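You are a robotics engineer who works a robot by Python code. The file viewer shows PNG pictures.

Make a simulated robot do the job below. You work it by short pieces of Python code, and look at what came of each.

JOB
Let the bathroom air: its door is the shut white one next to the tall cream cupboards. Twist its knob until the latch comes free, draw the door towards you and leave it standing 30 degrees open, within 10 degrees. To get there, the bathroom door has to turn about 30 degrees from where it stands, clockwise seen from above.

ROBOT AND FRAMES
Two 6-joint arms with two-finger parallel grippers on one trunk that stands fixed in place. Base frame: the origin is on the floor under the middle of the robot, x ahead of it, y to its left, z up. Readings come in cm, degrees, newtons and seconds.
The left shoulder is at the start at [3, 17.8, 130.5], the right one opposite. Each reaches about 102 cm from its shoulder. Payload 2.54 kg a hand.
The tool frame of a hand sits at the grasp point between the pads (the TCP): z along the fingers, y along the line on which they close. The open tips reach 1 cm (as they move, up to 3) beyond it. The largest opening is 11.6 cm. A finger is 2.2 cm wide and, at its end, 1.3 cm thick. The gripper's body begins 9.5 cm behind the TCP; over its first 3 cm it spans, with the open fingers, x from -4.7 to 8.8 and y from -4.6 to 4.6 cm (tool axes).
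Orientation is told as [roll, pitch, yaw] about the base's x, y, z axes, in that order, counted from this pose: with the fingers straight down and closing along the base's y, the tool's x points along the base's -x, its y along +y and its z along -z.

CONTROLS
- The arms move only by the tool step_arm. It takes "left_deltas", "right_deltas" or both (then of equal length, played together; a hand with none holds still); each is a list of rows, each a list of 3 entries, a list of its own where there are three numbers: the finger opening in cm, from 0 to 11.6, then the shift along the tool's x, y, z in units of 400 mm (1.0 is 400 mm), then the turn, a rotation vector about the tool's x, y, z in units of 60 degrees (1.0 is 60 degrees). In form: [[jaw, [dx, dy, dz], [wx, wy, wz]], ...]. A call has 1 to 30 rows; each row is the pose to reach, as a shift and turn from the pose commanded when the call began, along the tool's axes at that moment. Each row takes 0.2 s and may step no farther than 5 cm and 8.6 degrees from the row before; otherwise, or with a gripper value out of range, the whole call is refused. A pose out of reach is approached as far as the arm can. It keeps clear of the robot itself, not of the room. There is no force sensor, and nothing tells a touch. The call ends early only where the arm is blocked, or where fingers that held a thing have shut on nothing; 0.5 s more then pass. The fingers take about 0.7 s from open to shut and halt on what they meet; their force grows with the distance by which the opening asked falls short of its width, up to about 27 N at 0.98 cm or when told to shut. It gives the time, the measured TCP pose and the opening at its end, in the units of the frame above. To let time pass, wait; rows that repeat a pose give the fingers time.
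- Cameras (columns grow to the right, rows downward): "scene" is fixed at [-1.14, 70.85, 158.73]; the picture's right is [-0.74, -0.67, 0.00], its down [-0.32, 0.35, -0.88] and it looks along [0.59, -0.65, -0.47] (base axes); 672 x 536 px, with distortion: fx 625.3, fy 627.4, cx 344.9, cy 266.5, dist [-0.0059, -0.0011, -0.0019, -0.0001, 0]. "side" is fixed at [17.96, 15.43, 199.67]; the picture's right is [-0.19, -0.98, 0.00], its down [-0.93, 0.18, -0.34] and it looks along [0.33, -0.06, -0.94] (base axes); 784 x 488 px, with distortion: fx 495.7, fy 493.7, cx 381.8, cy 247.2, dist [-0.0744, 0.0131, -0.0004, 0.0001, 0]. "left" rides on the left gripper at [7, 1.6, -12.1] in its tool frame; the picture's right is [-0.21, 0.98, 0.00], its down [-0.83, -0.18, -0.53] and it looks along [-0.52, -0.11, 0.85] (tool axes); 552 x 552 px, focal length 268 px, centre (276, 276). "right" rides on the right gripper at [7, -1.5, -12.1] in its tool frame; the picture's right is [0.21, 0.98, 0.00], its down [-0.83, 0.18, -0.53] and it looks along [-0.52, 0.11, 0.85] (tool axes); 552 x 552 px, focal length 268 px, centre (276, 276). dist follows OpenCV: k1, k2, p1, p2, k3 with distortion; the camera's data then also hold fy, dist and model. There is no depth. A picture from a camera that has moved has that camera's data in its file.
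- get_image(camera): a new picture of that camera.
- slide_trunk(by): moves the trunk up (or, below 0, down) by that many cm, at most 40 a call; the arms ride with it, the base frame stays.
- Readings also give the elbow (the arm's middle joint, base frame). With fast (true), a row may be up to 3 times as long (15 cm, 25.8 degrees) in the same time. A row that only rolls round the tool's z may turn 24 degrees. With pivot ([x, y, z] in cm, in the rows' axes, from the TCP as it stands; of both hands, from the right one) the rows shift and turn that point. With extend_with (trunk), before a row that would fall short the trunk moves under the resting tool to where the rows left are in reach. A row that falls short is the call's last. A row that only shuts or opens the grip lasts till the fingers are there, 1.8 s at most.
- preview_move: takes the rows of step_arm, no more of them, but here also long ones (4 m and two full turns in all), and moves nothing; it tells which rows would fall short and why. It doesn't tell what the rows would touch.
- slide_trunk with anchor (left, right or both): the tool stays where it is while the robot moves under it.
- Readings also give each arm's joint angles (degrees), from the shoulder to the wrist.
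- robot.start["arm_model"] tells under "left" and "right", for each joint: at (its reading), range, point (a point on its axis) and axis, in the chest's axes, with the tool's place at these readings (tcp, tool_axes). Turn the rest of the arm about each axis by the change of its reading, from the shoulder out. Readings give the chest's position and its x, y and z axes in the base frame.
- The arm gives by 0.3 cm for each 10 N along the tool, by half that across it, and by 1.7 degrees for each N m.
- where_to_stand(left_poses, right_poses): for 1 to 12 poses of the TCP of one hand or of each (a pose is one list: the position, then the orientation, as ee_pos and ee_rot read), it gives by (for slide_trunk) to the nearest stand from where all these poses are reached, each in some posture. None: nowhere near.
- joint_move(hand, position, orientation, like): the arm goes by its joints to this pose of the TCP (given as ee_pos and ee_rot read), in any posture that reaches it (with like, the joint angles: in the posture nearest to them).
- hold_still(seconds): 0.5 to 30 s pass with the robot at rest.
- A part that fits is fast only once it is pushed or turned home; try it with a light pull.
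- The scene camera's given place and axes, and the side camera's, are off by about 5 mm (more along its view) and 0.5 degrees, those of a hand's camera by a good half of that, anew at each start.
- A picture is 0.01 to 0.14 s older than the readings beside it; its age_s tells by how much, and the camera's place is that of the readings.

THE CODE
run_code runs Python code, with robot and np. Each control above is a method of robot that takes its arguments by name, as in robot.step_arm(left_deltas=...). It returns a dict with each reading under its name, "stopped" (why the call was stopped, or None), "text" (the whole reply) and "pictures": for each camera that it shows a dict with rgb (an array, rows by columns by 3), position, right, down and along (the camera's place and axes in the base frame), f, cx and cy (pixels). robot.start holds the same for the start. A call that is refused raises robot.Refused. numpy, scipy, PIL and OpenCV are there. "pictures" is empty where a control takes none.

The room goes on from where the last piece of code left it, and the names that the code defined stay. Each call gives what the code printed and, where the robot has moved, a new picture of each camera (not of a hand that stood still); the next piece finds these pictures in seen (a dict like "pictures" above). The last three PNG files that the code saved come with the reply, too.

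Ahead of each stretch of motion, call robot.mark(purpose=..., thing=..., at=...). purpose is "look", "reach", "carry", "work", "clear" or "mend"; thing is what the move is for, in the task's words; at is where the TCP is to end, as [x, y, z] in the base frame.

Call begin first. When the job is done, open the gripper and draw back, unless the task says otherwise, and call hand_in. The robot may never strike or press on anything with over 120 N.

Request:
begin()

```text
The code runs in /workdir/runs/start0.
time_s: 0.0
left_ee_pos: [40.24, 26.0, 117.19]
left_ee_rot: [0.0, 0.0, 0.0]
left_grip_width: 11.58
left_joint angles: [12.4, 8.6, 0.0, 136.3, 0.0, 89.9, -12.4]
left_elbow: [8.14, 18.79, 165.35]
right_ee_pos: [55.31, -18.24, 124.63]
right_ee_rot: [0.0, 0.1, 0.0]
right_grip_width: 11.6
right_joint angles: [0.5, 20.8, 0.0, 115.7, 0.0, 89.9, -0.5]
right_elbow: [15.49, -18.06, 163.4]
trunk travel left (down, up): [-35.3, 18.7]
chest position: [0.26, 0.08, 130.34]
chest axes: [[1.0, -0.0002, -0.0025], [0.0002, 1.0, -0.0002], [0.0025, 0.0002, 1.0]]
at 0 s; pictures: scene, right, left, side
```

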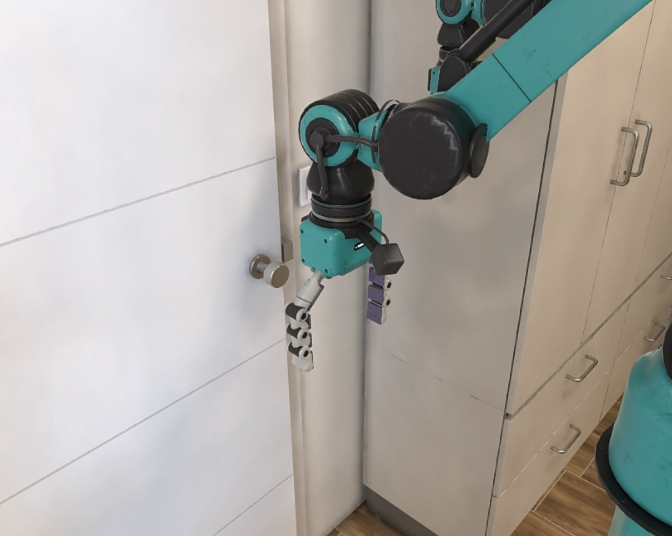

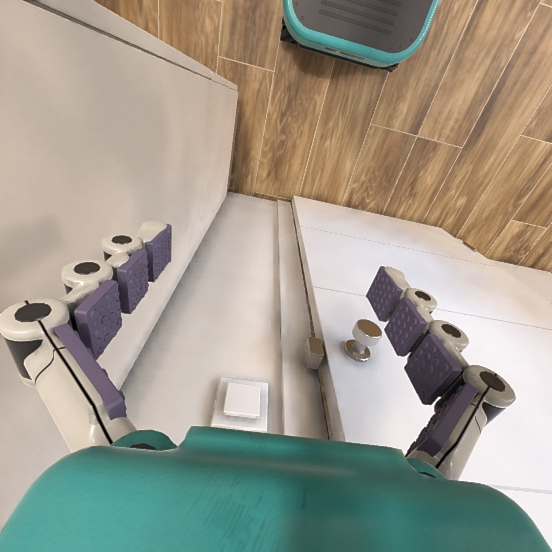

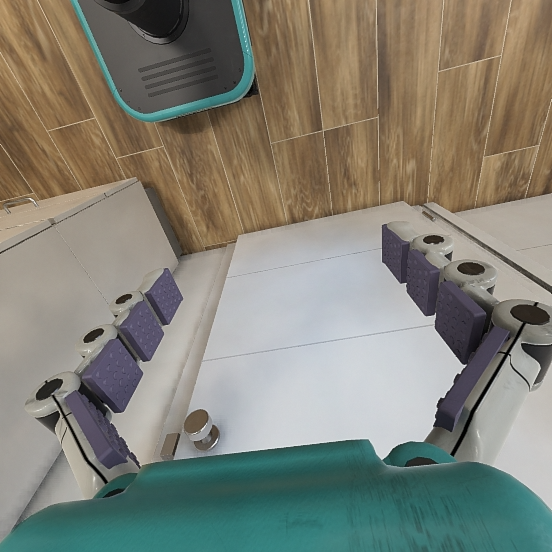

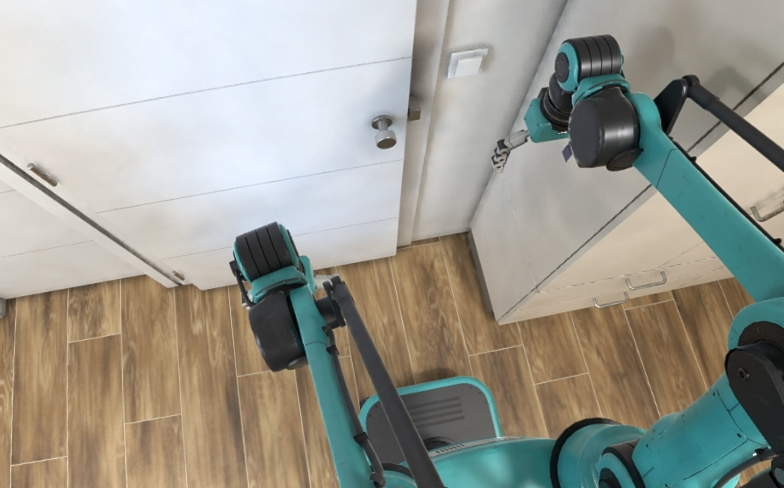

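```python
import json
from PIL import Image
s=robot.start
print(s.keys())
for k,v in s.items():
    if k not in('pictures',): print(k, v)
for c,p in s['pictures'].items():
    print(c,{k:v for k,v in p.items() if k!='rgb'})
    Image.fromarray(p['rgb']).save(f'start_{c}.png')
def crop(p,x0,y0,x1,y1,z,name):
    im=Image.fromarray(p['rgb']).crop((x0,y0,x1,y1)).resize(((x1-x0)*z,(y1-y0)*z),Image.BICUBIC); im.save(name)
P=s['pictures']
crop(P['scene'],230,220,330,320,10,'c1.png')
crop(P['side'],350,85,450,185,10,'c2.png')
crop(P['right'],295,295,395,395,10,'c3.png')
```

```text
dict_keys(['stopped', 'text', 'time_s', 'left_ee_pos', 'left_ee_rot', 'left_grip_width', 'left_joint angles', 'left_elbow', 'right_ee_pos', 'right_ee_rot', 'right_grip_width', 'right_joint angles', 'right_elbow', 'trunk travel left (down, up)', 'chest position', 'chest axes', 'pictures', 'arm_model'])
stopped None
text time_s: 0.0
left_ee_pos: [40.24, 26.0, 117.19]
left_ee_rot: [0.0, 0.0, 0.0]
left_grip_width: 11.58
left_joint angles: [12.4, 8.6, 0.0, 136.3, 0.0, 89.9, -12.4]
left_elbow: [8.14, 18.79, 165.35]
right_ee_pos: [55.31, -18.24, 124.63]
right_ee_rot: [0.0, 0.1, 0.0]
right_grip_width: 11.6
right_joint angles: [0.5, 20.8, 0.0, 115.7, 0.0, 89.9, -0.5]
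right_elbow: [15.49, -18.06, 163.4]
trunk travel left (down, up): [-35.3, 18.7]
chest position: [0.26, 0.08, 130.34]
chest axes: [[1.0, -0.0002, -0.0025], [0.0002, 1.0, -0.0002], [0.0025, 0.0002, 1.0]]
time_s 0.0
left_ee_pos [40.24, 26.0, 117.19]
left_ee_rot [0.0, 0.0, 0.0]
left_grip_width 11.58
left_joint angles [12.4, 8.6, 0.0, 136.3, 0.0, 89.9, -12.4]
left_elbow [8.14, 18.79, 165.35]
right_ee_pos [55.31, -18.24, 124.63]
right_ee_rot [0.0, 0.1, 0.0]
right_grip_width 11.6
right_joint angles [0.5, 20.8, 0.0, 115.7, 0.0, 89.9, -0.5]
right_elbow [15.49, -18.06, 163.4]
trunk travel left (down, up) [-35.3, 18.7]
chest position [0.26, 0.08, 130.34]
chest axes [[1.0, -0.0002, -0.0025], [0.0002, 1.0, -0.0002], [0.0025, 0.0002, 1.0]]
arm_model {'left': {'at': [12.38, 8.58, 0.0, 136.33, 0.0, 89.89, -12.38], 'range': [[-129.0, 129.0], [-52.0, 84.0], [0.0, 0.0], [28.0, 167.0], [-164.0, 164.0], [-115.0, 115.0], [-172.0, 172.0]], 'point': [[2.71, 17.79, -16.23], [2.67, 17.79, 0.14], [4.19, 18.12, 10.64], [7.74, 18.91, 35.12], [29.81, 23.75, 11.56], [39.58, 25.89, 11.59], [39.61, 25.89, 5.09]], 'axis': [[-0.0025, -0.0002, 1.0], [0.0, 0.0, 0.0], [0.0, 0.0, 0.0], [0.0, 0.0, 0.0], [-0.9768, -0.2143, -0.0025], [-0.2143, 0.9768, -0.0004], [-0.0045, -0.0006, 1.0]], 'slides': [False, False, False, False, False, False, False], 'tcp': [39.69, 25.9, -12.91], 'tool_axes': [[-1.0, 0.0, -0.0045], [0.0, 1.0, 0.0006], [0.0045, 0.0006, -1.0]]}, 'right': {'at': [0.5, 20.76, 0.0, 115.68, 0.0, 89.91, -0.49], 'range': [[-129.0, 129.0], [-52.0, 84.0], [0.0, 0.0], [28.0, 167.0], [-164.0, 164.0], [-115.0, 115.0], [-172.0, 172.0]], 'point': [[2.71, -17.84, -16.24], [2.67, -17.84, 0.13], [6.41, -17.87, 10.06], [15.12, -17.96, 33.23], [44.57, -18.21, 19.16], [54.57, -18.3, 19.18], [54.6, -18.3, 12.68]], 'axis':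 [[0.0025, 0.0002, -1.0], [0.0, 0.0, 0.0], [0.0, 0.0, 0.0], [0.0, 0.0, 0.0], [1.0, -0.0088, 0.0025], [0.0087, 1.0, 0.0002], [0.0041, 0.0002, -1.0]], 'slides': [False, False, False, False, False, False, False], 'tcp': [54.67, -18.29, -5.32], 'tool_axes': [[-1.0, 0.0002, -0.0041], [0.0001, 1.0, 0.0002], [0.0041, 0.0002, -1.0]]}}
scene {'position': array([ -1.14,  70.85, 158.73]), 'right': array([-0.7397, -0.673 ,  0.    ]), 'down': array([-0.3171,  0.3485, -0.8821]), 'along': array([ 0.5936, -0.6524, -0.4711]), 'f': 625.3, 'cx': 344.9, 'cy': 266.5, 'fy': 627.4, 'dist': array([-0.0059, -0.0011, -0.0019, -0.0001,  0.    ]), 'model': 'radial', 'age_s': 0.038}
right {'position': array([ 48.34, -19.61, 136.74]), 'right': array([-2.151e-01,  9.766e-01,  7.000e-04]), 'down': array([0.826 , 0.1815, 0.5336]), 'along': array([ 0.521 ,  0.1153, -0.8458]), 'f': 267.5, 'cx': 276.0, 'cy': 276.0, 'age_s': 0.024}
left {'position': array([ 33.02,  27.37, 129.25]), 'right': array([ 2.153e-01,  9.766e-01, -5.000e-04]), 'down': array([ 0.8273, -0.1822,  0.5314]), 'along': array([ 0.5189, -0.1148, -0.8472]), 'f': 267.5, 'cx': 276.0, 'cy': 276.0, 'age_s': 0.02}
side {'position': array([ 17.96,  15.43, 199.67]), 'right': array([-0.1873, -0.9823,  0.    ]), 'down': array([-0.9251,  0.1764, -0.3361]), 'along': array([ 0.3302, -0.063 , -0.9418]), 'f': 495.7, 'cx': 381.8, 'cy': 247.2, 'fy': 493.7, 'dist': array([-0.0744,  0.0131, -0.0004,  0.0001,  0.    ]), 'model': 'radial', 'age_s': 0.018}
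at 0 s; pictures: c1.png, c2.png, c3.png
```

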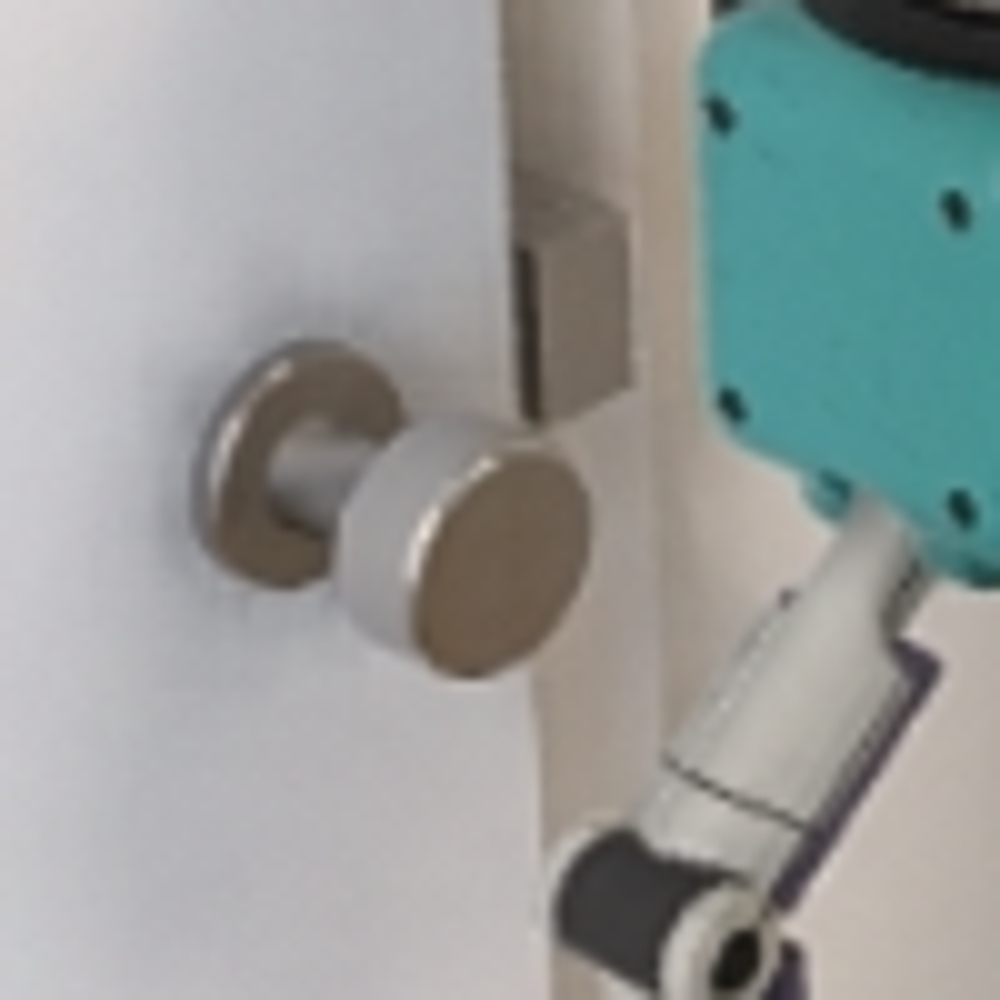

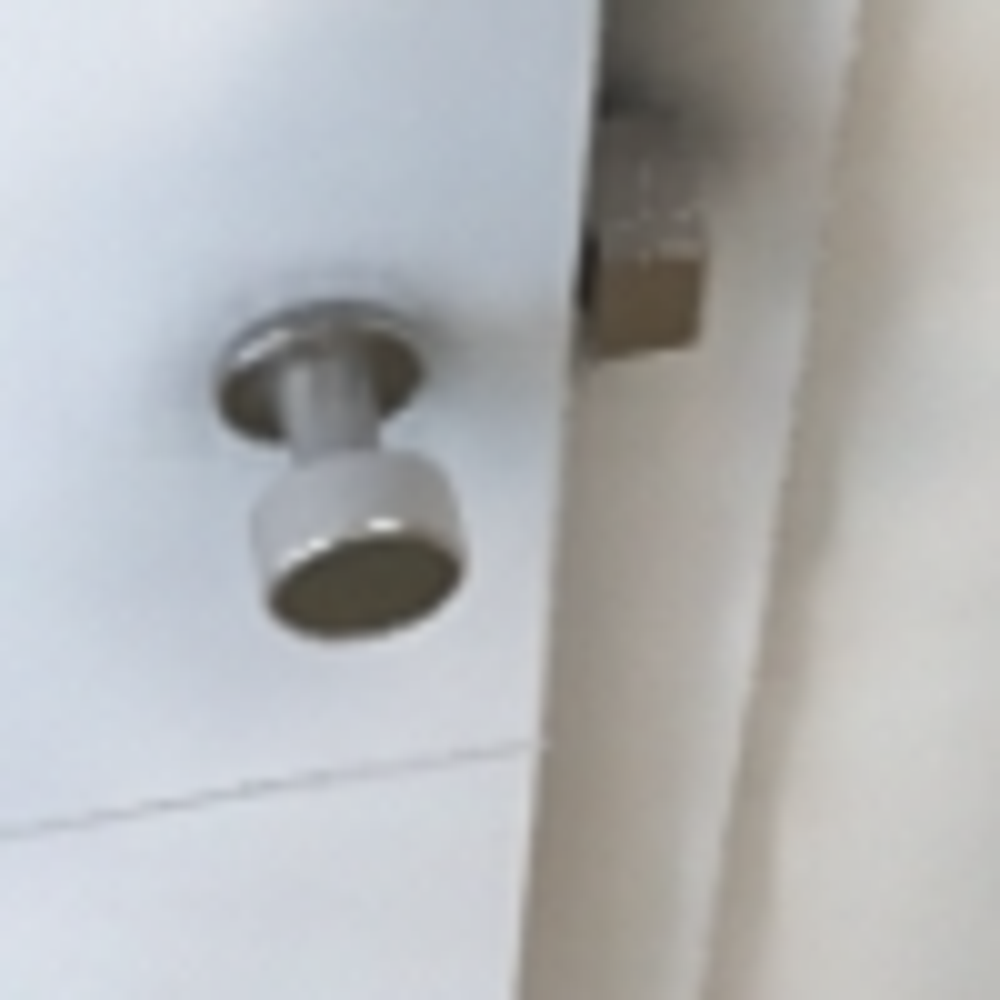

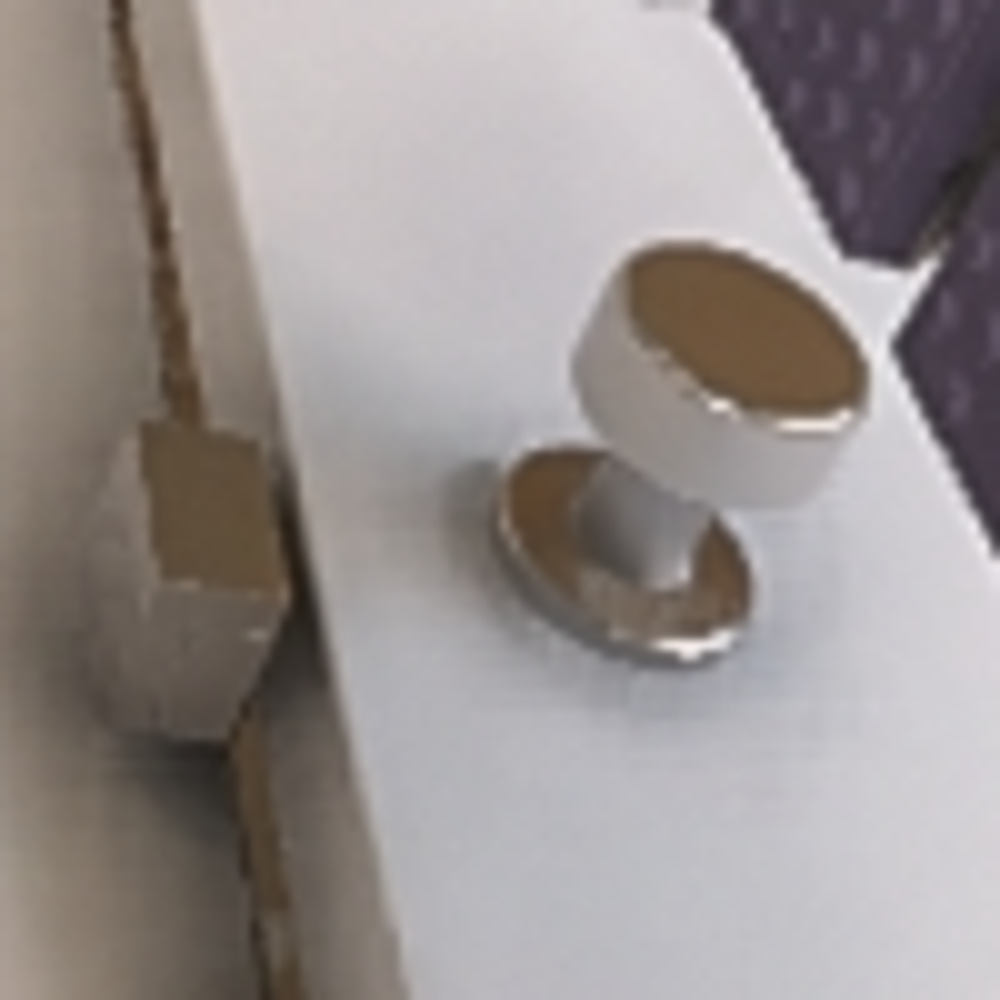

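```python
crop(P['left'],150,380,250,480,10,'c1.png')
crop(P['side'],0,130,240,310,5,'c2.png')
crop(P['left'],380,170,552,310,6,'c3.png')
```

```text
at 0 s; pictures: c1.png, c2.png, c3.png
```

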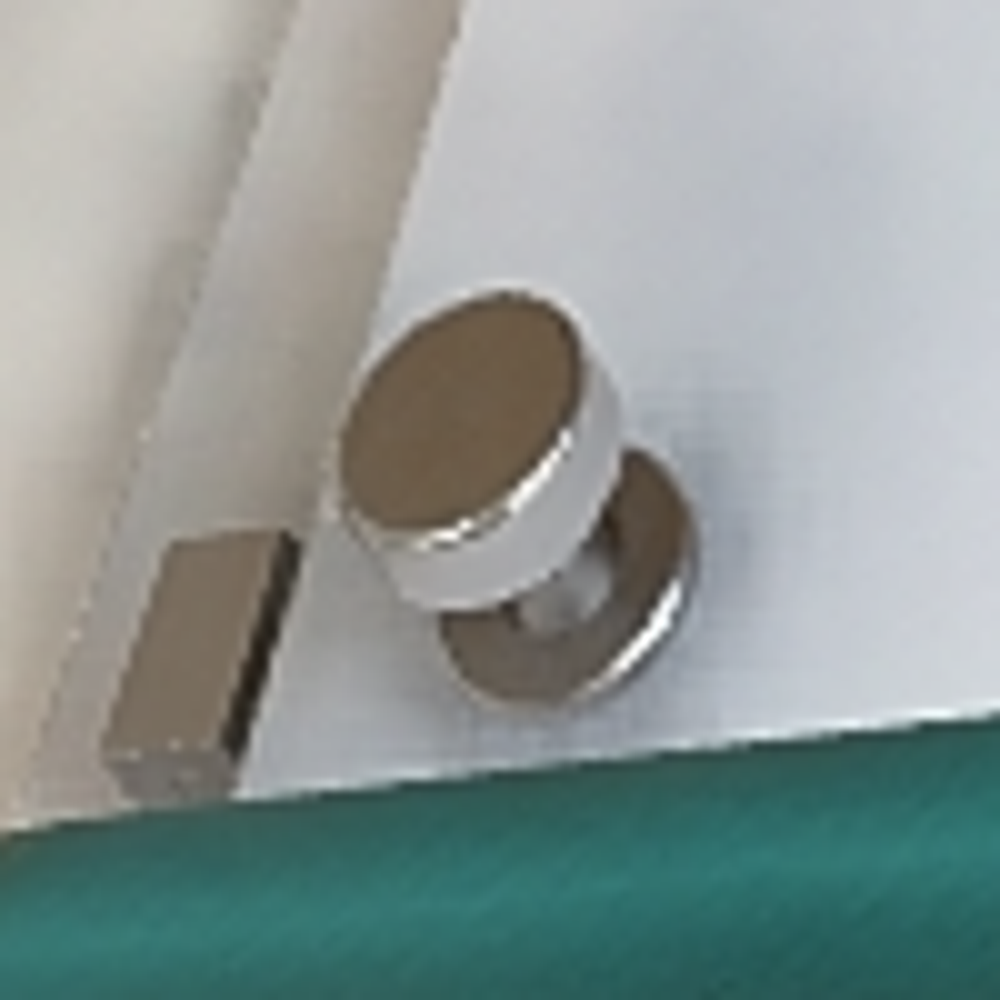

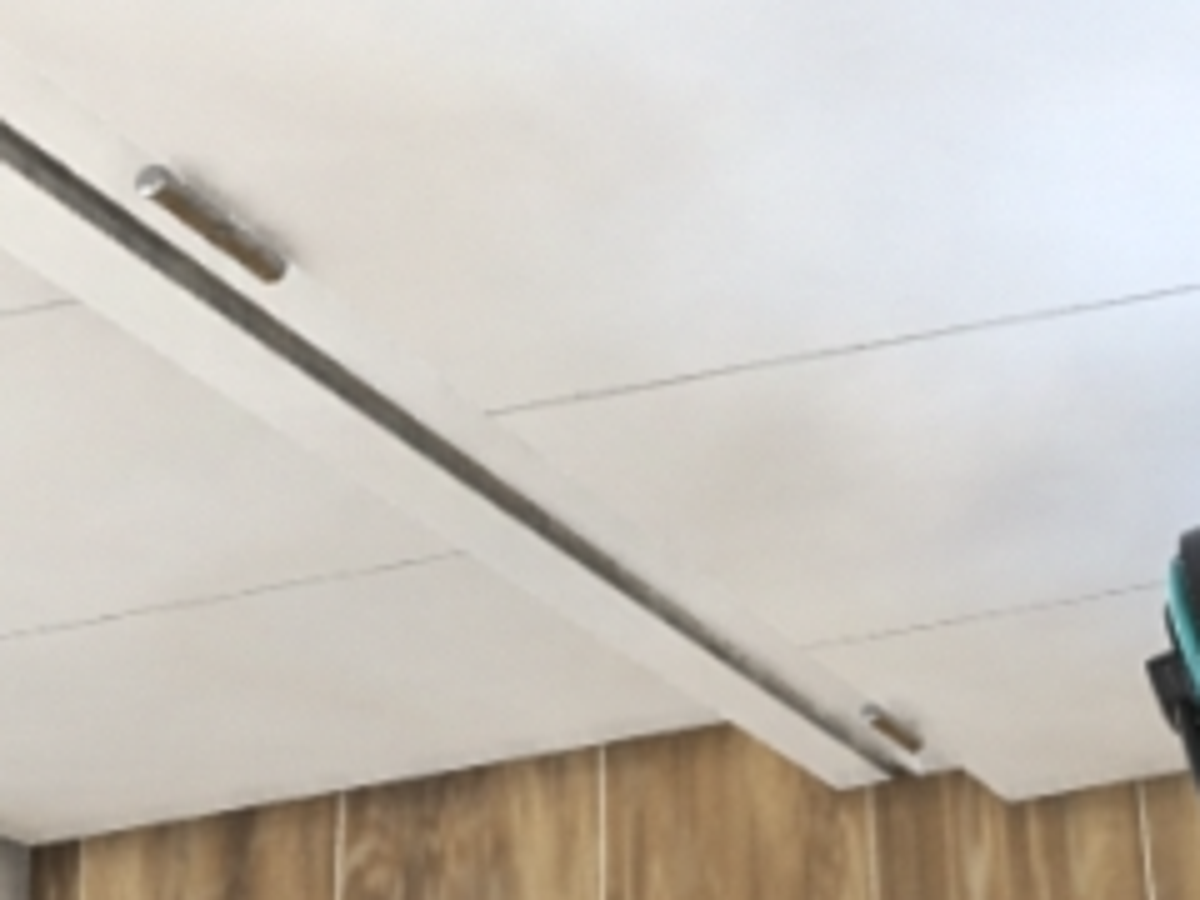

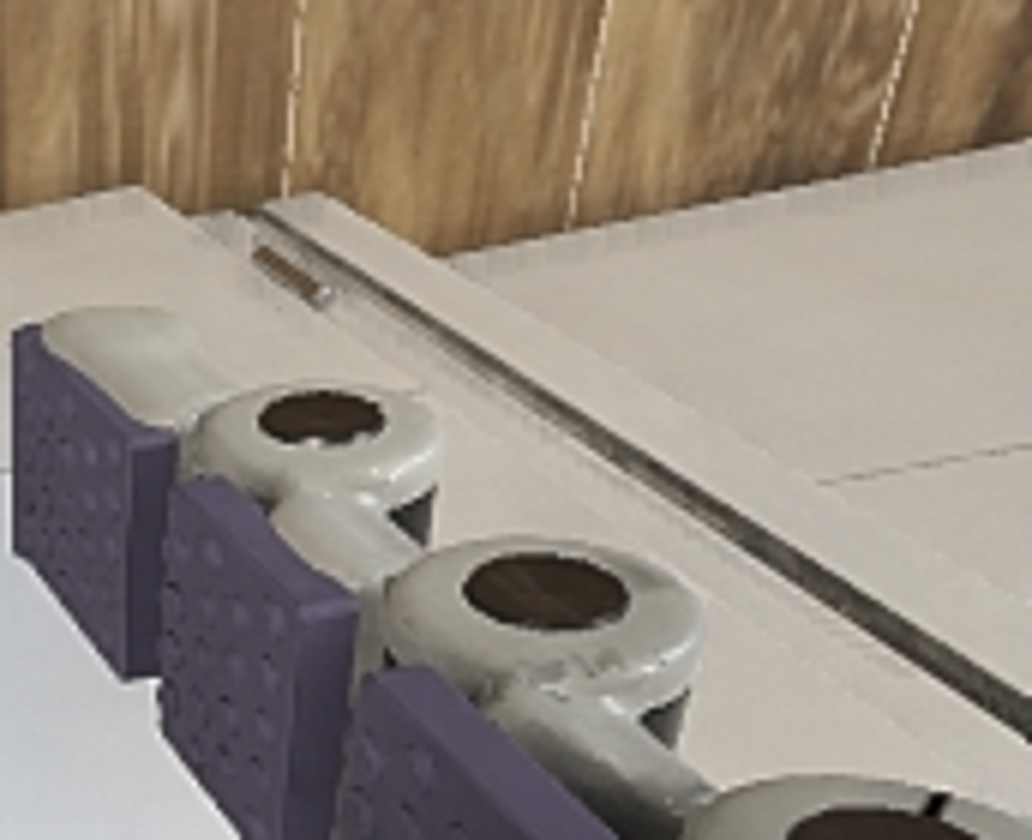

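```python
import cv2
from scipy.spatial.transform import Rotation as R
from scipy.optimize import least_squares
np.set_printoptions(precision=2,suppress=True)
def K(p): return np.array([[p['f'],0,p['cx']],[0,p.get('fy',p['f']),p['cy']],[0,0,1.]])
def Rc(p): return np.array([p['right'],p['down'],p['along']],float)
def ray(p,u,v):
    d=np.array(p.get('dist',np.zeros(5)),float)
    n=cv2.undistortPoints(np.array([[[u,v]]],float),K(p),d)[0,0]
    r=Rc(p).T@np.array([n[0],n[1],1]); return np.array(p['position'],float),r/np.linalg.norm(r)
def proj(p,X):
    X=np.atleast_2d(X).astype(float); c=(X-np.array(p['position']))@Rc(p).T
    d=np.array(p.get('dist',np.zeros(5)),float)
    return cv2.projectPoints(c,np.zeros(3),np.zeros(3),K(p),d)[0][:,0]
def tri(obs):
    A=np.zeros((3,3));b=np.zeros(3)
    for p,u,v in obs:
        o,r=ray(p,u,v);M=np.eye(3)-np.outer(r,r);A+=M;b+=M@o
    X=np.linalg.solve(A,b)
    return X,[ (proj(p,X)[0]-[u,v]).round(1) for p,u,v in obs]
def onplane(p,u,v,ax,val):
    o,r=ray(p,u,v);return o+r*(val-o[ax])/r[ax]
sc,sd,rt,lf=P['scene'],P['side'],P['right'],P['left']
print('knob face',tri([(sc,280.1,276.2),(sd,386.6,143.3),(rt,369.5,328.2),(lf,196.2,421.5)]))
print('knob face hand cams',tri([(rt,369.5,328.2),(lf,196.2,421.5)]))
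print('rose',tri([(sc,260.8,266.8),(sd,382.2,123),(rt,357.9,349.6),(lf,206.6,437.5)]))
print('hinge low top',tri([(sd,174,272.4),(lf,433.7,219.3)]))
print('hinge low bot',tri([(sd,183,279.2),(lf,423.2,212.3)]))
print('door corner hinge',tri([(sd,201.6,290.2),(lf,403,201)]))
print('door corner latch',tri([(sd,396,255),(lf,238.5,235),(rt,293.5,196)]))
for nm,p,u,v in [('hc',sd,201.6,290.2),('hc',lf,403,201),('lc',sd,396,255),('lc',lf,238.5,235),('lc',rt,293.5,196)]:
    print(nm,onplane(p,u,v,2,1.0))
print('groove1 latch', tri([(sc,275.5,157),(sd,412,57)]))
print('groove2 latch', tri([(sc,285,339),(sd,404,159.5),(lf,203,360.5),(rt,313,287)]))
```

```text
knob face (array([ 76.57,   3.22, 102.25]), [array([ 0.8, -1.1]), array([-0.3, -0.1]), array([-0.4, -0.1]), array([ 1.1, -0.9])])
knob face hand cams (array([ 76.4 ,   3.14, 102.48]), [array([-0.,  0.]), array([-0. , -0.1])])
rose (array([ 82.02,   3.21, 102.29]), [array([ 0.8, -1.2]), array([-0.4,  0.1]), array([-0.5,  0.1]), array([ 1.1, -1. ])])
hinge low top (array([83.64, 81.27, 25.78]), [array([ 0.2, -0.3]), array([ 0.2, -0.2])])
hinge low bot (array([83.52, 81.09, 17.21]), [array([ 0.3, -0.5]), array([ 0.3, -0.4])])
door corner hinge (array([84.49, 80.68, -3.13]), [array([ 0.4, -0.6]), array([ 0.4, -0.5])])
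door corner latch (array([82.65, -3.03,  2.56]), [array([ 0.1, -0.3]), array([0.4, 0.4]), array([-0. , -0.8])])
hc [82.9  79.53  1.  ]
hc [83.11 78.85  1.  ]
lc [83.03 -3.1   1.  ]
lc [83.01 -3.54  1.  ]
lc [83.43 -2.74  1.  ]
groove1 latch (array([ 83.09,  -2.9 , 122.06]), [array([0.7, 0.3]), array([-0.5, -0.6])])
groove2 latch (array([82.93, -2.77, 82.17]), [array([ 1. , -1.3]), array([-1. , -0.3]), array([ 0.9, -0.4]), array([-0.7, -0.9])])
at 0 s; pictures: none, as the robot has not moved
```

```python
for nm,p,u,v in [('g2 hinge end',sd,97.2,212.8),('g3 hinge end',sd,160,260),('corner',sd,201.6,290.2),('corner',lf,403,201)]:
    print(nm,onplane(p,u,v,0,83.0))
print('g2 hinge end z',onplane(sd,97.2,212.8,2,82.1), onplane(sd,404,159.5,2,82.1))
print('g1 left z',onplane(sd,0,127.5,2,122.1),onplane(sd,412,57,2,122.1),onplane(sc,0,245.5,2,122.1),onplane(sc,275.5,157,2,122.1))
for x in (81.8,82.3,82.8):
  for nm,p,u,v in [('mid top',sd,30.6,166.2),('mid bot',sd,55,184),('low top',sd,174,272.4),('low top',lf,433.7,219.3)]:
    print(nm,onplane(p,u,v,0,x))
from PIL import ImageDraw
def circ(c,n,r,N=60):
    n=np.array(n,float);n/=np.linalg.norm(n);a=np.cross(n,[0,0,1]);a/=np.linalg.norm(a);b=np.cross(n,a)
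    t=np.linspace(0,2*np.pi,N);return np.array(c)+r*(np.outer(np.cos(t),a)+np.outer(np.sin(t),b))
def over(p,x0,y0,x1,y1,z,curves,name=None):
    im=Image.fromarray(p['rgb']).crop((x0,y0,x1,y1)).resize(((x1-x0)*z,(y1-y0)*z),Image.BICUBIC);d=ImageDraw.Draw(im)
    for c in curves:
        q=(proj(p,c)-[x0,y0])*z; d.line([tuple(a) for a in q],fill=(255,0,0),width=1)
    if name: im.save(name)
    return im
cs=[circ([76.5,3.2,102.35],[1,0,0],2.35),circ([78.9,3.2,102.35],[1,0,0],2.45),circ([82.3,3.2,102.35],[1,0,0],2.55)]
ims=[over(sc,240,240,310,310,8,cs),over(sd,350,100,420,170,8,cs),over(rt,330,305,400,375,8,cs),over(lf,170,395,240,465,8,cs)]
W=Image.new('RGB',(1120,1120))
for i,m in enumerate(ims): W.paste(m,((i%2)*560,(i//2)*560))
W.save('c1.png')
```

```text
g2 hinge end [83.   79.99 81.79]
g3 hinge end [83.   79.97 41.47]
corner [83.   79.63  0.7 ]
corner [83.   78.73  1.28]
g2 hinge end z [82.83 79.82 82.1 ] [82.81 -3.03 82.1 ]
g1 left z [ 82.86  77.55 122.1 ] [ 82.91  -2.95 122.1 ] [ 82.78  46.65 122.1 ] [ 83.25  -2.86 122.1 ]
mid top [ 81.8   79.77 109.43]
mid bot [ 81.8   79.62 100.92]
low top [81.8  79.56 30.44]
low top [81.8  79.17 29.7 ]
mid top [ 82.3   80.27 108.73]
mid bot [ 82.3   80.12 100.15]
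low top [82.3  80.06 29.12]
low top [82.3  79.7  28.68]
mid top [ 82.8   80.77 108.02]
mid bot [82.8  80.63 99.38]
low top [82.8  80.56 27.79]
low top [82.8  80.23 27.66]
at 0 s; pictures: c1.png
```

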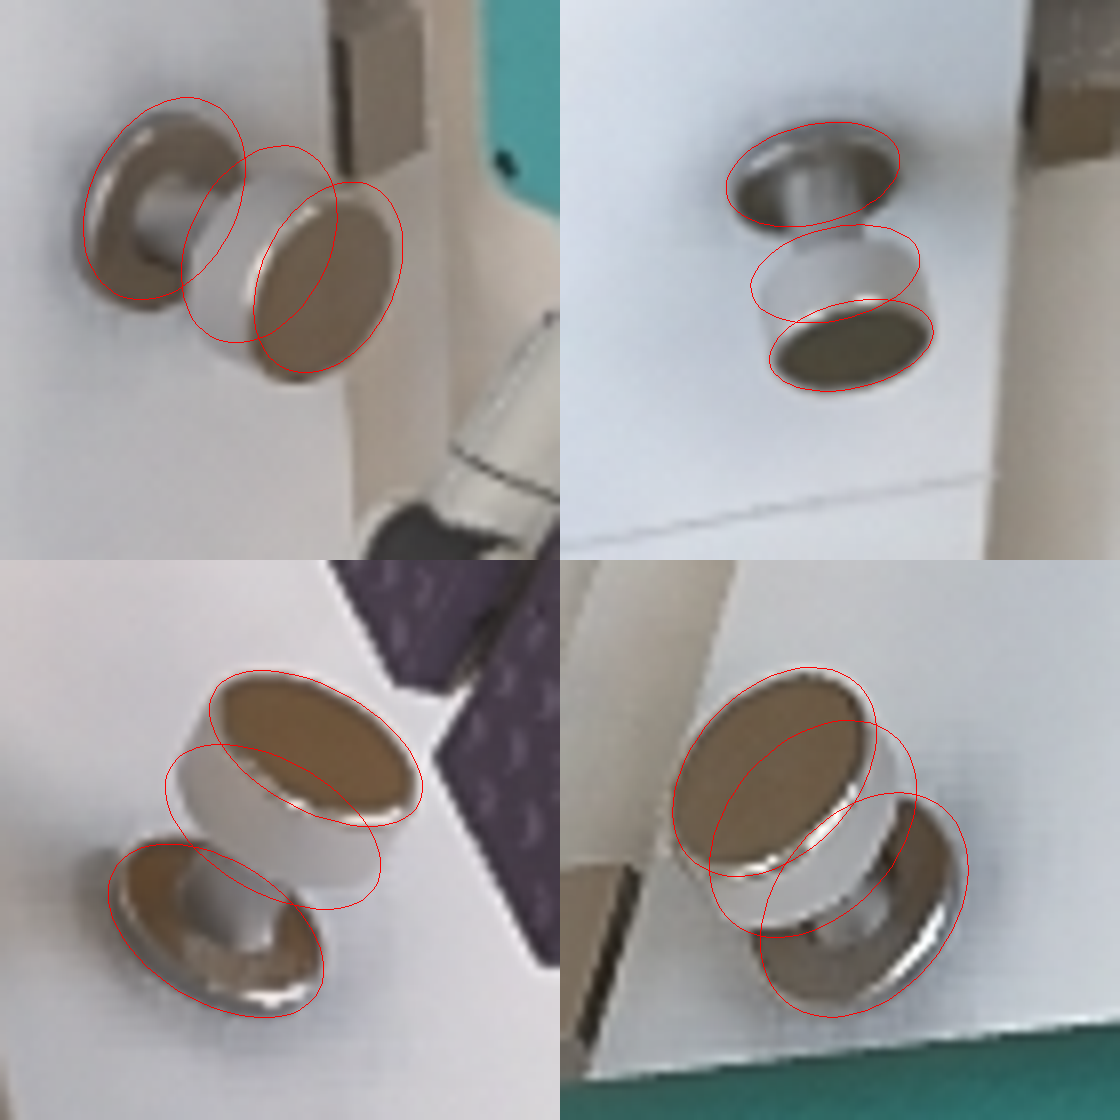

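```python
R0=np.array([[-1,0,0],[0,1,0],[0,0,-1.]])
def rot2M(e): return R.from_euler('xyz',e,degrees=True).as_matrix()@R0
def M2rot(M):
    import warnings
    with warnings.catch_warnings():
        warnings.simplefilter('ignore')
        return R.from_matrix(M@R0.T).as_euler('xyz',degrees=True)
def Rx(a): return R.from_euler('x',a,degrees=True).as_matrix()
def Ry(a): return R.from_euler('y',a,degrees=True).as_matrix()
def Rz(a): return R.from_euler('z',a,degrees=True).as_matrix()
H=np.array([82.2,80.1,0]);KN=np.array([77.5,3.2,102.35])
Mf=rot2M([0,-90,0]);print(Mf)
def pose(door,twist,roll=0,yaw=0,pitch=0,back=0):
    M=Rz(-door)@Rx(twist)@Rz(yaw)@Ry(pitch)@Rx(roll)@Mf
    p=H+Rz(-door)@(KN-H)-back*M[:,2]
    return p,M
def L(pm): return [float(x) for x in list(pm[0])+list(M2rot(pm[1]))]
for hand in('left','right'):
  for d in (0,15,20,25,28,30,33):
    for roll in (0,90,-90):
        try:
            r=robot.where_to_stand(**{hand+'_poses':[L(pose(0,0,roll)),L(pose(d,0,roll))]})
            print(hand,d,roll,r['text'][:200].replace('\n',' | '))
        except Exception as e: print(hand,d,roll,e)
```

```text
[[-0.  0.  1.]
 [ 0.  1.  0.]
 [-1.  0. -0.]]
left 0 0 by: -10.0
left 0 90 by: -10.0
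left 0 -90 by: -10.0
left 15 0 by: -30.0
left 15 90 by: -30.0
left 15 -90 by: -30.0
left 20 0 by: None
left 20 90 by: None
left 20 -90 by: None
left 25 0 by: None
left 25 90 by: None
left 25 -90 by: None
left 28 0 by: None
left 28 90 by: None
left 28 -90 by: None
left 30 0 by: None
left 30 90 by: None
left 30 -90 by: None
left 33 0 by: None
left 33 90 by: None
left 33 -90 by: None
right 0 0 by: -10.0
right 0 90 by: -10.0
right 0 -90 by: -10.0
right 15 0 by: -20.0
right 15 90 by: -20.0
right 15 -90 by: -20.0
right 20 0 by: -20.0
right 20 90 by: -20.0
right 20 -90 by: -20.0
right 25 0 by: -20.0
right 25 90 by: -20.0
right 25 -90 by: -20.0
right 28 0 by: -20.0
right 28 90 by: -20.0
right 28 -90 by: -20.0
right 30 0 by: -30.0
right 30 90 by: None
right 30 -90 by: None
right 33 0 by: None
right 33 90 by: None
right 33 -90 by: None
at 0 s; pictures: scene, side
```

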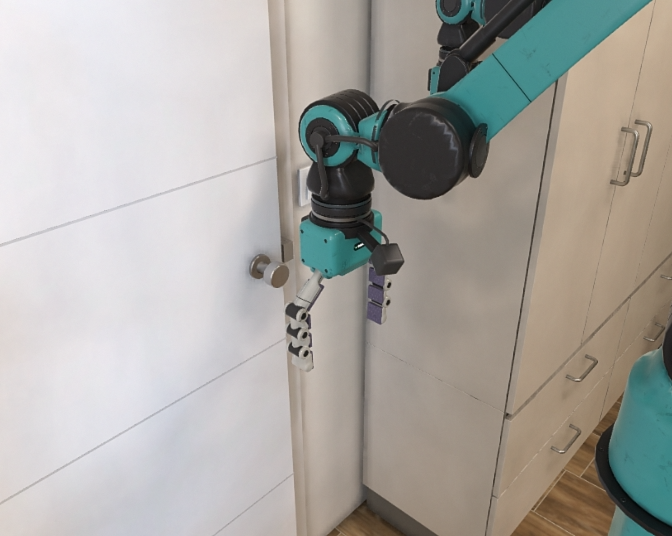

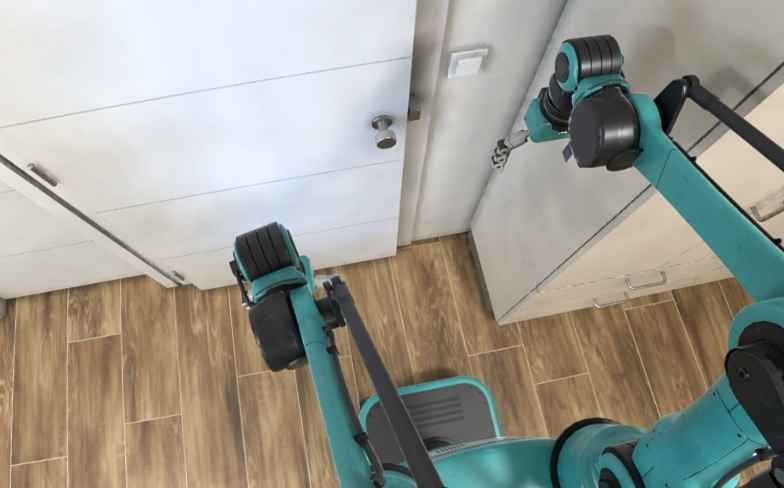

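```python
print('cupboard', onplane(sd,497,325,2,10),onplane(sd,470,228,2,10), tri([(sd,497,325),(rt,237,86),(lf,136,178)]))
print('cupb corner line', tri([(sc,505,413),(sd,535,290)]))
SH={'left':np.array([2.93,17.87]),'right':np.array([2.93,-17.76])}
def ik(hand,p,M,zs):
    w=p-24.5*M[:,2]; d=w[:2]-SH[hand]; az=np.degrees(np.arctan2(d[1],d[0])); r=np.linalg.norm(d)-10; dz=w[2]-zs
    a,b=35.36,32.65; D=np.hypot(r,dz); ph=np.degrees(np.arctan2(r,dz))
    j2=ph-np.degrees(np.arccos((a*a+D*D-b*b)/(2*a*D))); j4=ph+np.degrees(np.arccos((b*b+D*D-a*a)/(2*b*D)))
    Q=Rz(-az)@M@Mf.T
    e=R.from_matrix(Q).as_euler('XYX',degrees=True)
    return np.array([az,j2,j4,*e]),w
print(ik('right',np.array(s['right_ee_pos']),rot2M(s['right_ee_rot']),130.47))
print(pose(0,0,-90)[1])
def pose2(door,twist=0,slip=0,back=0,side=0,roll=-90):
    p,M=pose(door,twist,roll); M=Rz(slip)@M
    return p+Rz(-door)@np.array([-back,-side,0]),M
park=[3,56,95,0,0,78]
for d,sl,bk,sdv in [(0,0,0,0),(28,0,0,0),(29,0,0,0),(30,0,0,0),(30,5,0,0),(30,10,0,0),(30,15,0,0),(30,20,0,0),(30,30,0,0),(30,10,3,0),(30,20,3,0),(30,30,3,0),(30,20,0,8),(30,30,0,10),(30,30,3,10)]:
    pm=pose2(d,0,sl,bk,sdv)
    r=robot.where_to_stand(right_poses=[L(pm)])
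    r2=robot.where_to_stand(right_poses=[L(pm)],left_poses=[park])
    print(d,sl,bk,sdv,r['text'],r2['text'],ik('right',*pm,105))
```

```text
cupboard [ 44.59 -35.02  10.  ] [ 85.94 -34.62  10.  ] (array([ 44.6 , -35.18,  11.98]), [array([ 1.5, -1.1]), array([ 0.9, -0.5]), array([ 0.9, -0.3])])
cupb corner line (array([ 45.11, -34.18,  63.08]), [array([1.4, 0.4]), array([-0.6, -0.9])])
(array([ -0.52,  21.62, 115.8 ,  -0.  ,  90.1 ,  -0.52]), array([ 55.35, -18.24, 149.13]))
[[-0.  0.  1.]
 [-1.  0. -0.]
 [-0. -1. -0.]]
0 0 0 0 by: -10.0 by: -10.0 (array([ 22.71,  46.74, 145.42, -90.  ,  22.71,   0.  ]), array([ 53.  ,   3.2 , 102.35]))
28 0 0 0 by: -20.0 by: -20.0 (array([ 68.29,  40.6 , 154.62, -90.  ,  96.29,   0.  ]), array([ 20.32,  25.91, 102.35]))
29 0 0 0 by: -20.0 by: -20.0 (array([ 69.82,  41.12, 153.77, -90.  ,  98.82,   0.  ]), array([ 19.38,  27.  , 102.35]))
30 0 0 0 by: None by: None (array([ 71.29,  41.7 , 152.85, -90.  , 101.29,   0.  ]), array([ 18.46,  28.1 , 102.35]))
30 5 0 0 by: None by: None (array([ 71.69,  40.08, 155.49, -90.  ,  96.69,   0.  ]), array([ 17.48,  26.21, 102.35]))
30 10 0 0 by: None by: None (array([ 71.9 ,  38.54, 158.16, -90.  ,  91.9 ,   0.  ]), array([ 16.66,  24.23, 102.35]))
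30 15 0 0 by: None by: None (array([ 71.87,  37.12, 160.86, -90.  ,  86.87,   0.  ]), array([ 16.01,  22.19, 102.35]))
30 20 0 0 by: None by: None (array([ 71.57,  35.82, 163.6 , -90.  ,  81.57,   0.  ]), array([ 15.55,  20.11, 102.35]))
30 30 0 0 by: -30.0 by: -30.0 (array([ 69.98,  33.71, 169.14, -90.  ,  69.98,   0.  ]), array([ 15.18,  15.85, 102.35]))
30 10 3 0 by: None by: None (array([ 75.65,  39.04, 157.26, -90.  ,  95.65,   0.  ]), array([ 14.06,  25.73, 102.35]))
30 20 3 0 by: None by: None (array([ 75.71,  36.24, 162.68, -90.  ,  85.71,   0.  ]), array([ 12.95,  21.61, 102.35]))
30 30 3 0 by: None by: None (array([ 74.63,  33.99, 168.26, -90.  ,  74.63,   0.  ]), array([ 12.58,  17.35, 102.35]))
30 20 0 8 by: None by: None (array([ 74.43,  32.43, 174.45, -90.  ,  84.43,   0.  ]), array([ 11.55,  13.18, 102.35]))
30 30 0 10 by: None by: None (array([ 73.8 ,  32.37, 185.17, -90.  ,  73.8 ,   0.  ]), array([ 10.18,   7.19, 102.35]))
30 30 3 10 by: None by: None (array([ 80.03,  32.14, 183.43, -90.  ,  80.03,   0.  ]), array([  7.58,   8.69, 102.35]))
at 0 s; pictures: scene, side
```

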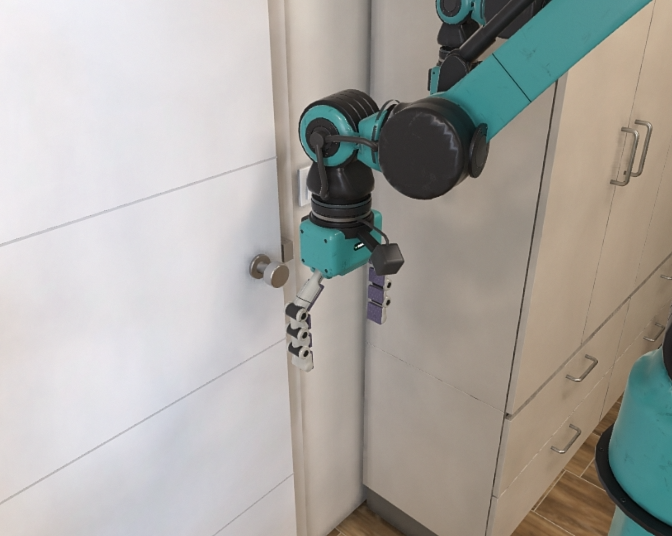

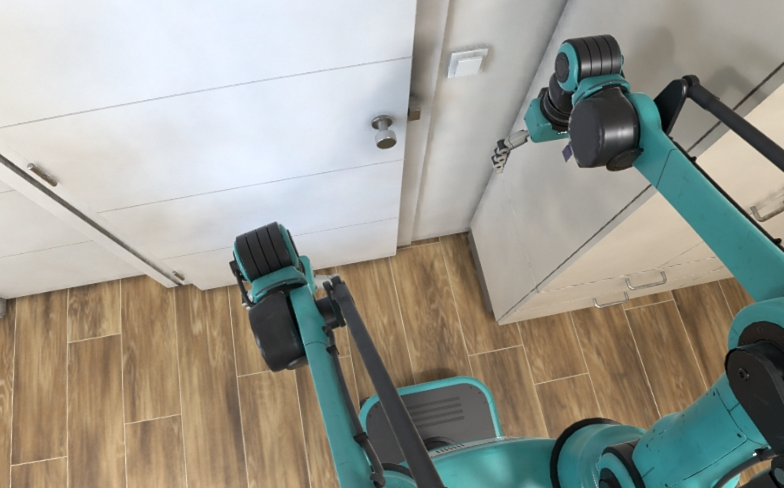

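```python
for pitch in (25,30,35,40,45,50,55):
  for d,tw,bk in [(0,0,0),(0,-70,0),(25,0,0),(30,0,0),(33,0,0),(30,0,5)]:
    pm=pose(d,tw,0,0,pitch,bk)
    r=robot.where_to_stand(left_poses=[L(pm)])
    print(pitch,d,tw,bk,r['text'],ik('left',*pm,98))
```

```text
25 0 0 0 by: 0.0 (array([-15.65,  27.46, 120.7 ,  30.05,  29.23, -33.54]), array([ 55.3,   3.2, 112.7]))
25 0 -70 0 by: 0.0 (array([ -5.39,  31.78, 132.76, -65.02,  20.02,  -5.39]), array([ 55.3 ,  12.93, 105.89]))
25 25 0 0 by: -30.0 (array([  9.9 , -24.99, 122.09, -50.82,  41.98,  58.79]), array([ 25.32,  21.78, 112.7 ]))
25 30 0 0 by: None (array([ 27.41, -33.09, 117.19, -61.04,  60.78,  74.88]), array([ 20.45,  26.95, 112.7 ]))
25 33 0 0 by: None (array([ 39.89, -34.31, 116.37, -63.99,  74.53,  82.59]), array([ 17.75,  30.26, 112.7 ]))
25 30 0 5 by: None (array([ 39.86, -41.64, 107.12, -63.59,  71.81,  81.19]), array([ 16.53,  29.22, 114.82]))
30 0 0 0 by: 0.0 (array([-15.37,  27.33, 116.98,  24.67,  33.38, -28.81]), array([ 56.28,   3.2 , 114.6 ]))
30 0 -70 0 by: 0.0 (array([ -3.39,  32.11, 130.98, -67.74,  26.84,  -2.57]), array([ 56.28,  14.71, 106.54]))
30 25 0 0 by: -20.0 (array([  8.52, -25.67, 117.88, -43.73,  43.78,  52.95]), array([ 26.21,  21.36, 114.6 ]))
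30 30 0 0 by: -30.0 (array([ 25.06, -34.04, 112.89, -54.84,  60.26,  70.74]), array([ 21.3 ,  26.46, 114.6 ]))
30 33 0 0 by: -30.0 (array([ 37.14, -35.85, 111.68, -58.46,  72.89,  79.76]), array([ 18.58,  29.72, 114.6 ]))
30 30 0 5 by: -30.0 (array([ 36.33, -42.1 , 102.63, -57.77,  69.66,  77.64]), array([ 17.55,  28.63, 117.1 ]))
35 0 0 0 by: 0.0 (array([-15.07,  27.72, 113.27,  20.37,  37.72, -25.14]), array([ 57.43,   3.2 , 116.4 ]))
35 0 -70 0 by: 0.0 (array([ -1.54,  32.81, 129.04, -69.21,  33.56,  -0.95]), array([ 57.43,  16.41, 107.16]))
35 25 0 0 by: -20.0 (array([  7.04, -25.48, 114.46, -37.15,  46.02,  47.49]), array([ 27.25,  20.87, 116.4 ]))
35 30 0 0 by: -30.0 (array([ 22.49, -34.09, 109.46, -48.56,  60.08,  66.23]), array([ 22.3 ,  25.89, 116.4 ]))
35 33 0 0 by: -30.0 (array([ 34.05, -36.47, 107.89, -52.75,  71.37,  76.35]), array([ 19.54,  29.1 , 116.4 ]))
35 30 0 5 by: -30.0 (array([ 32.46, -41.62,  99.1 , -51.7 ,  67.75,  73.35]), array([ 18.75,  27.94, 119.27]))
40 0 0 0 by: 0.0 (array([-14.73,  28.62, 109.58,  16.86,  42.19, -22.24]), array([ 58.73,   3.2 , 118.1 ]))
40 0 -70 0 by: 0.0 (array([  0.13,  33.87, 126.94, -70.05,  40.12,   0.07]), array([ 58.73,  18.  , 107.74]))
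40 25 0 0 by: -20.0 (array([  5.49, -24.61, 111.66, -31.16,  48.69,  42.5 ]), array([ 28.43,  20.32, 118.1 ]))
40 30 0 0 by: -30.0 (array([ 19.77, -33.44, 106.75, -42.3 ,  60.35,  61.46]), array([ 23.43,  25.24, 118.1 ]))
40 33 0 0 by: -30.0 (array([ 30.71, -36.36, 104.87, -46.9 ,  70.17,  72.38]), array([ 20.64,  28.39, 118.1 ]))
40 30 0 5 by: -30.0 (array([ 28.38, -40.41,  96.35, -45.42,  66.32,  68.41]), array([ 20.11,  27.15, 121.31]))
45 0 0 0 by: 0.0 (array([-14.37,  30.03, 105.89,  13.94,  46.77, -19.92]), array([ 60.18,   3.2 , 119.67]))
45 0 -70 0 by: 0.0 (array([  1.61,  35.29, 124.7 , -70.53,  46.52,   0.76]), array([ 60.18,  19.48, 108.28]))
45 25 0 0 by: -20.0 (array([  3.93, -23.2 , 109.37, -25.82,  51.77,  38.02]), array([ 29.74,  19.71, 119.67]))
45 30 0 0 by: -20.0 (array([ 16.99, -32.22, 104.62, -36.18,  61.16,  56.59]), array([ 24.68,  24.51, 119.67]))
45 33 0 0 by: -30.0 (array([ 27.22, -35.64, 102.49, -40.96,  69.44,  67.97]), array([ 21.85,  27.6 , 119.67]))
45 30 0 5 by: -20.0 (array([ 24.24, -38.62,  94.25, -39.06,  65.59,  63.01]), array([ 21.61,  26.28, 123.21]))
50 0 0 0 by: 0.0 (array([-14.  ,  31.94, 102.18,  11.48,  51.41, -18.03]), array([ 61.75,   3.2 , 121.12]))
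50 0 -70 0 by: 0.0 (array([  2.89,  37.05, 122.31, -70.77,  52.72,   1.24]), array([ 61.75,  20.84, 108.77]))
50 25 0 0 by: -20.0 (array([  2.39, -21.36, 107.49, -21.11,  55.2 ,  34.07]), array([ 31.17,  19.05, 121.12]))
50 30 0 0 by: -20.0 (array([ 14.22, -30.55, 102.98, -30.34,  62.57,  51.79]), array([ 26.04,  23.73, 121.12]))
50 33 0 0 by: -20.0 (array([ 23.67, -34.42, 100.68, -35.04,  69.32,  63.27]), array([ 23.17,  26.74, 121.12]))
50 30 0 5 by: -20.0 (array([ 20.16, -36.35,  92.69, -32.79,  65.68,  57.42]), array([ 23.26,  25.33, 124.95]))
55 0 0 0 by: 0.0 (array([-13.63,  34.38,  98.39,   9.37,  56.12, -16.48]), array([ 63.45,   3.2 , 122.42]))
55 0 -70 0 by: -10.0 (array([  3.96,  39.14, 119.77, -70.87,  58.73,   1.58]), array([ 63.45,  22.06, 109.21]))
55 25 0 0 by: -10.0 (array([  0.89, -19.17, 105.96, -17.  ,  58.93,  30.64]), array([ 32.71,  18.33, 122.42]))
55 30 0 0 by: -20.0 (array([ 11.52, -28.51, 101.75, -24.9 ,  64.57,  47.22]), array([ 27.51,  22.88, 122.42]))
55 33 0 0 by: -20.0 (array([ 20.15, -32.78,  99.36, -29.26,  69.88,  58.46]), array([ 24.59,  25.82, 122.42]))
55 30 0 5 by: -10.0 (array([ 16.26, -33.7 ,  91.58, -26.83,  66.63,  51.9 ]), array([ 25.03,  24.31, 126.51]))
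at 0 s; pictures: scene, side
```

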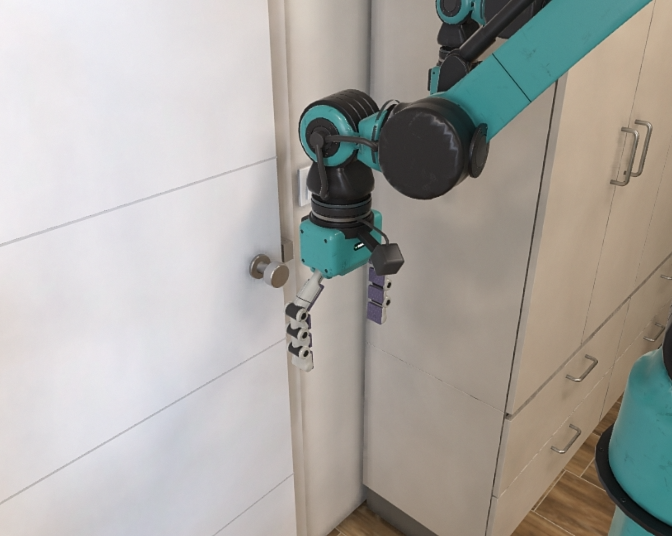

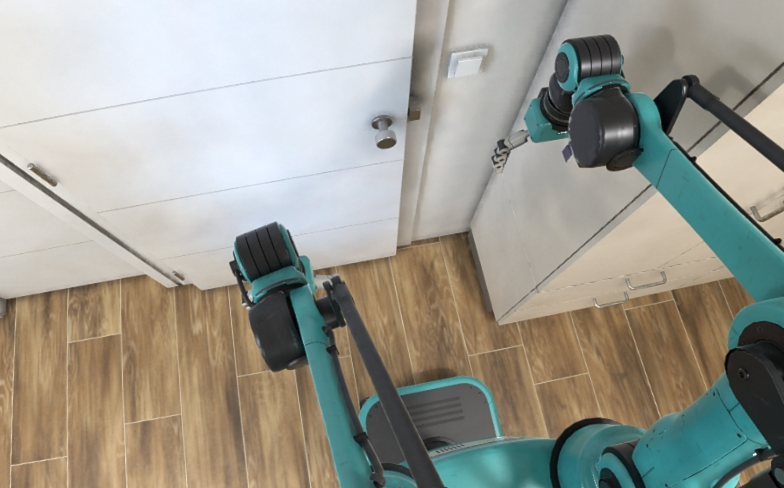

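```python
pl=np.array(s['left_ee_pos']);Ml=rot2M(s['left_ee_rot'])
for nm,u,v in [('tip',382,224),('tip2',382,262),('p1 end',402,244),('p1 end2',401,283),('p2 start',408,251),('p2 end',430,272),('p2 end2',426,316),('p3 start',438,282),('p3 end',473,315),('p3 end2',466,364)]:
    X=onplane(lf,u,v,1,pl[1]+5.79); print(nm,Ml.T@(X-pl))
def sh(l,dz): l=list(l); l[2]+=dz; return l
rp=list(s['right_ee_pos'])+list(s['right_ee_rot'])
for by in (-22,-24,-26,-28,-30):
    dz=-30-by
    ps=[sh(L(pose(d,tw,0,0,42,bk)),dz) for d,tw,bk in [(0,0,8),(0,0,0),(0,-80,0),(6,-80,0),(15,-30,0),(25,0,0),(30,0,0),(32,0,0),(30,0,6),(30,0,10)]]
    print(by,robot.where_to_stand(left_poses=ps)['text'],robot.where_to_stand(left_poses=ps,right_poses=[sh(rp,dz)])['text'], ik('right',np.array(rp[:3]),rot2M(rp[3:]),130.5+by)[0])
```

```text
tip [0.85 5.79 1.6 ]
tip2 [-1.58  5.79  1.67]
p1 end [ 0.94  5.79 -1.09]
p1 end2 [-1.19  5.79 -1.12]
p2 start [ 0.92  5.79 -1.74]
p2 end [ 1.03  5.79 -3.66]
p2 end2 [-1.1   5.79 -3.69]
p3 start [ 0.97  5.79 -4.24]
p3 end [ 1.12  5.79 -6.17]
p3 end2 [-0.82  5.79 -6.33]
-22 by: -30.0 by: -30.0 [-0.52 17.28 77.86 -0.   90.1  -0.52]
-24 by: -30.0 by: -30.0 [-0.52 18.21 73.92 -0.   90.1  -0.52]
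-26 by: -30.0 by: -30.0 [-0.52 19.48 69.76 -0.   90.1  -0.52]
-28 by: -30.0 by: -30.0 [-0.52 21.17 65.28 -0.   90.1  -0.52]
-30 by: -30.0 by: -30.0 [-0.52 23.45 60.27 -0.   90.1  -0.52]
at 0 s; pictures: scene, side
```

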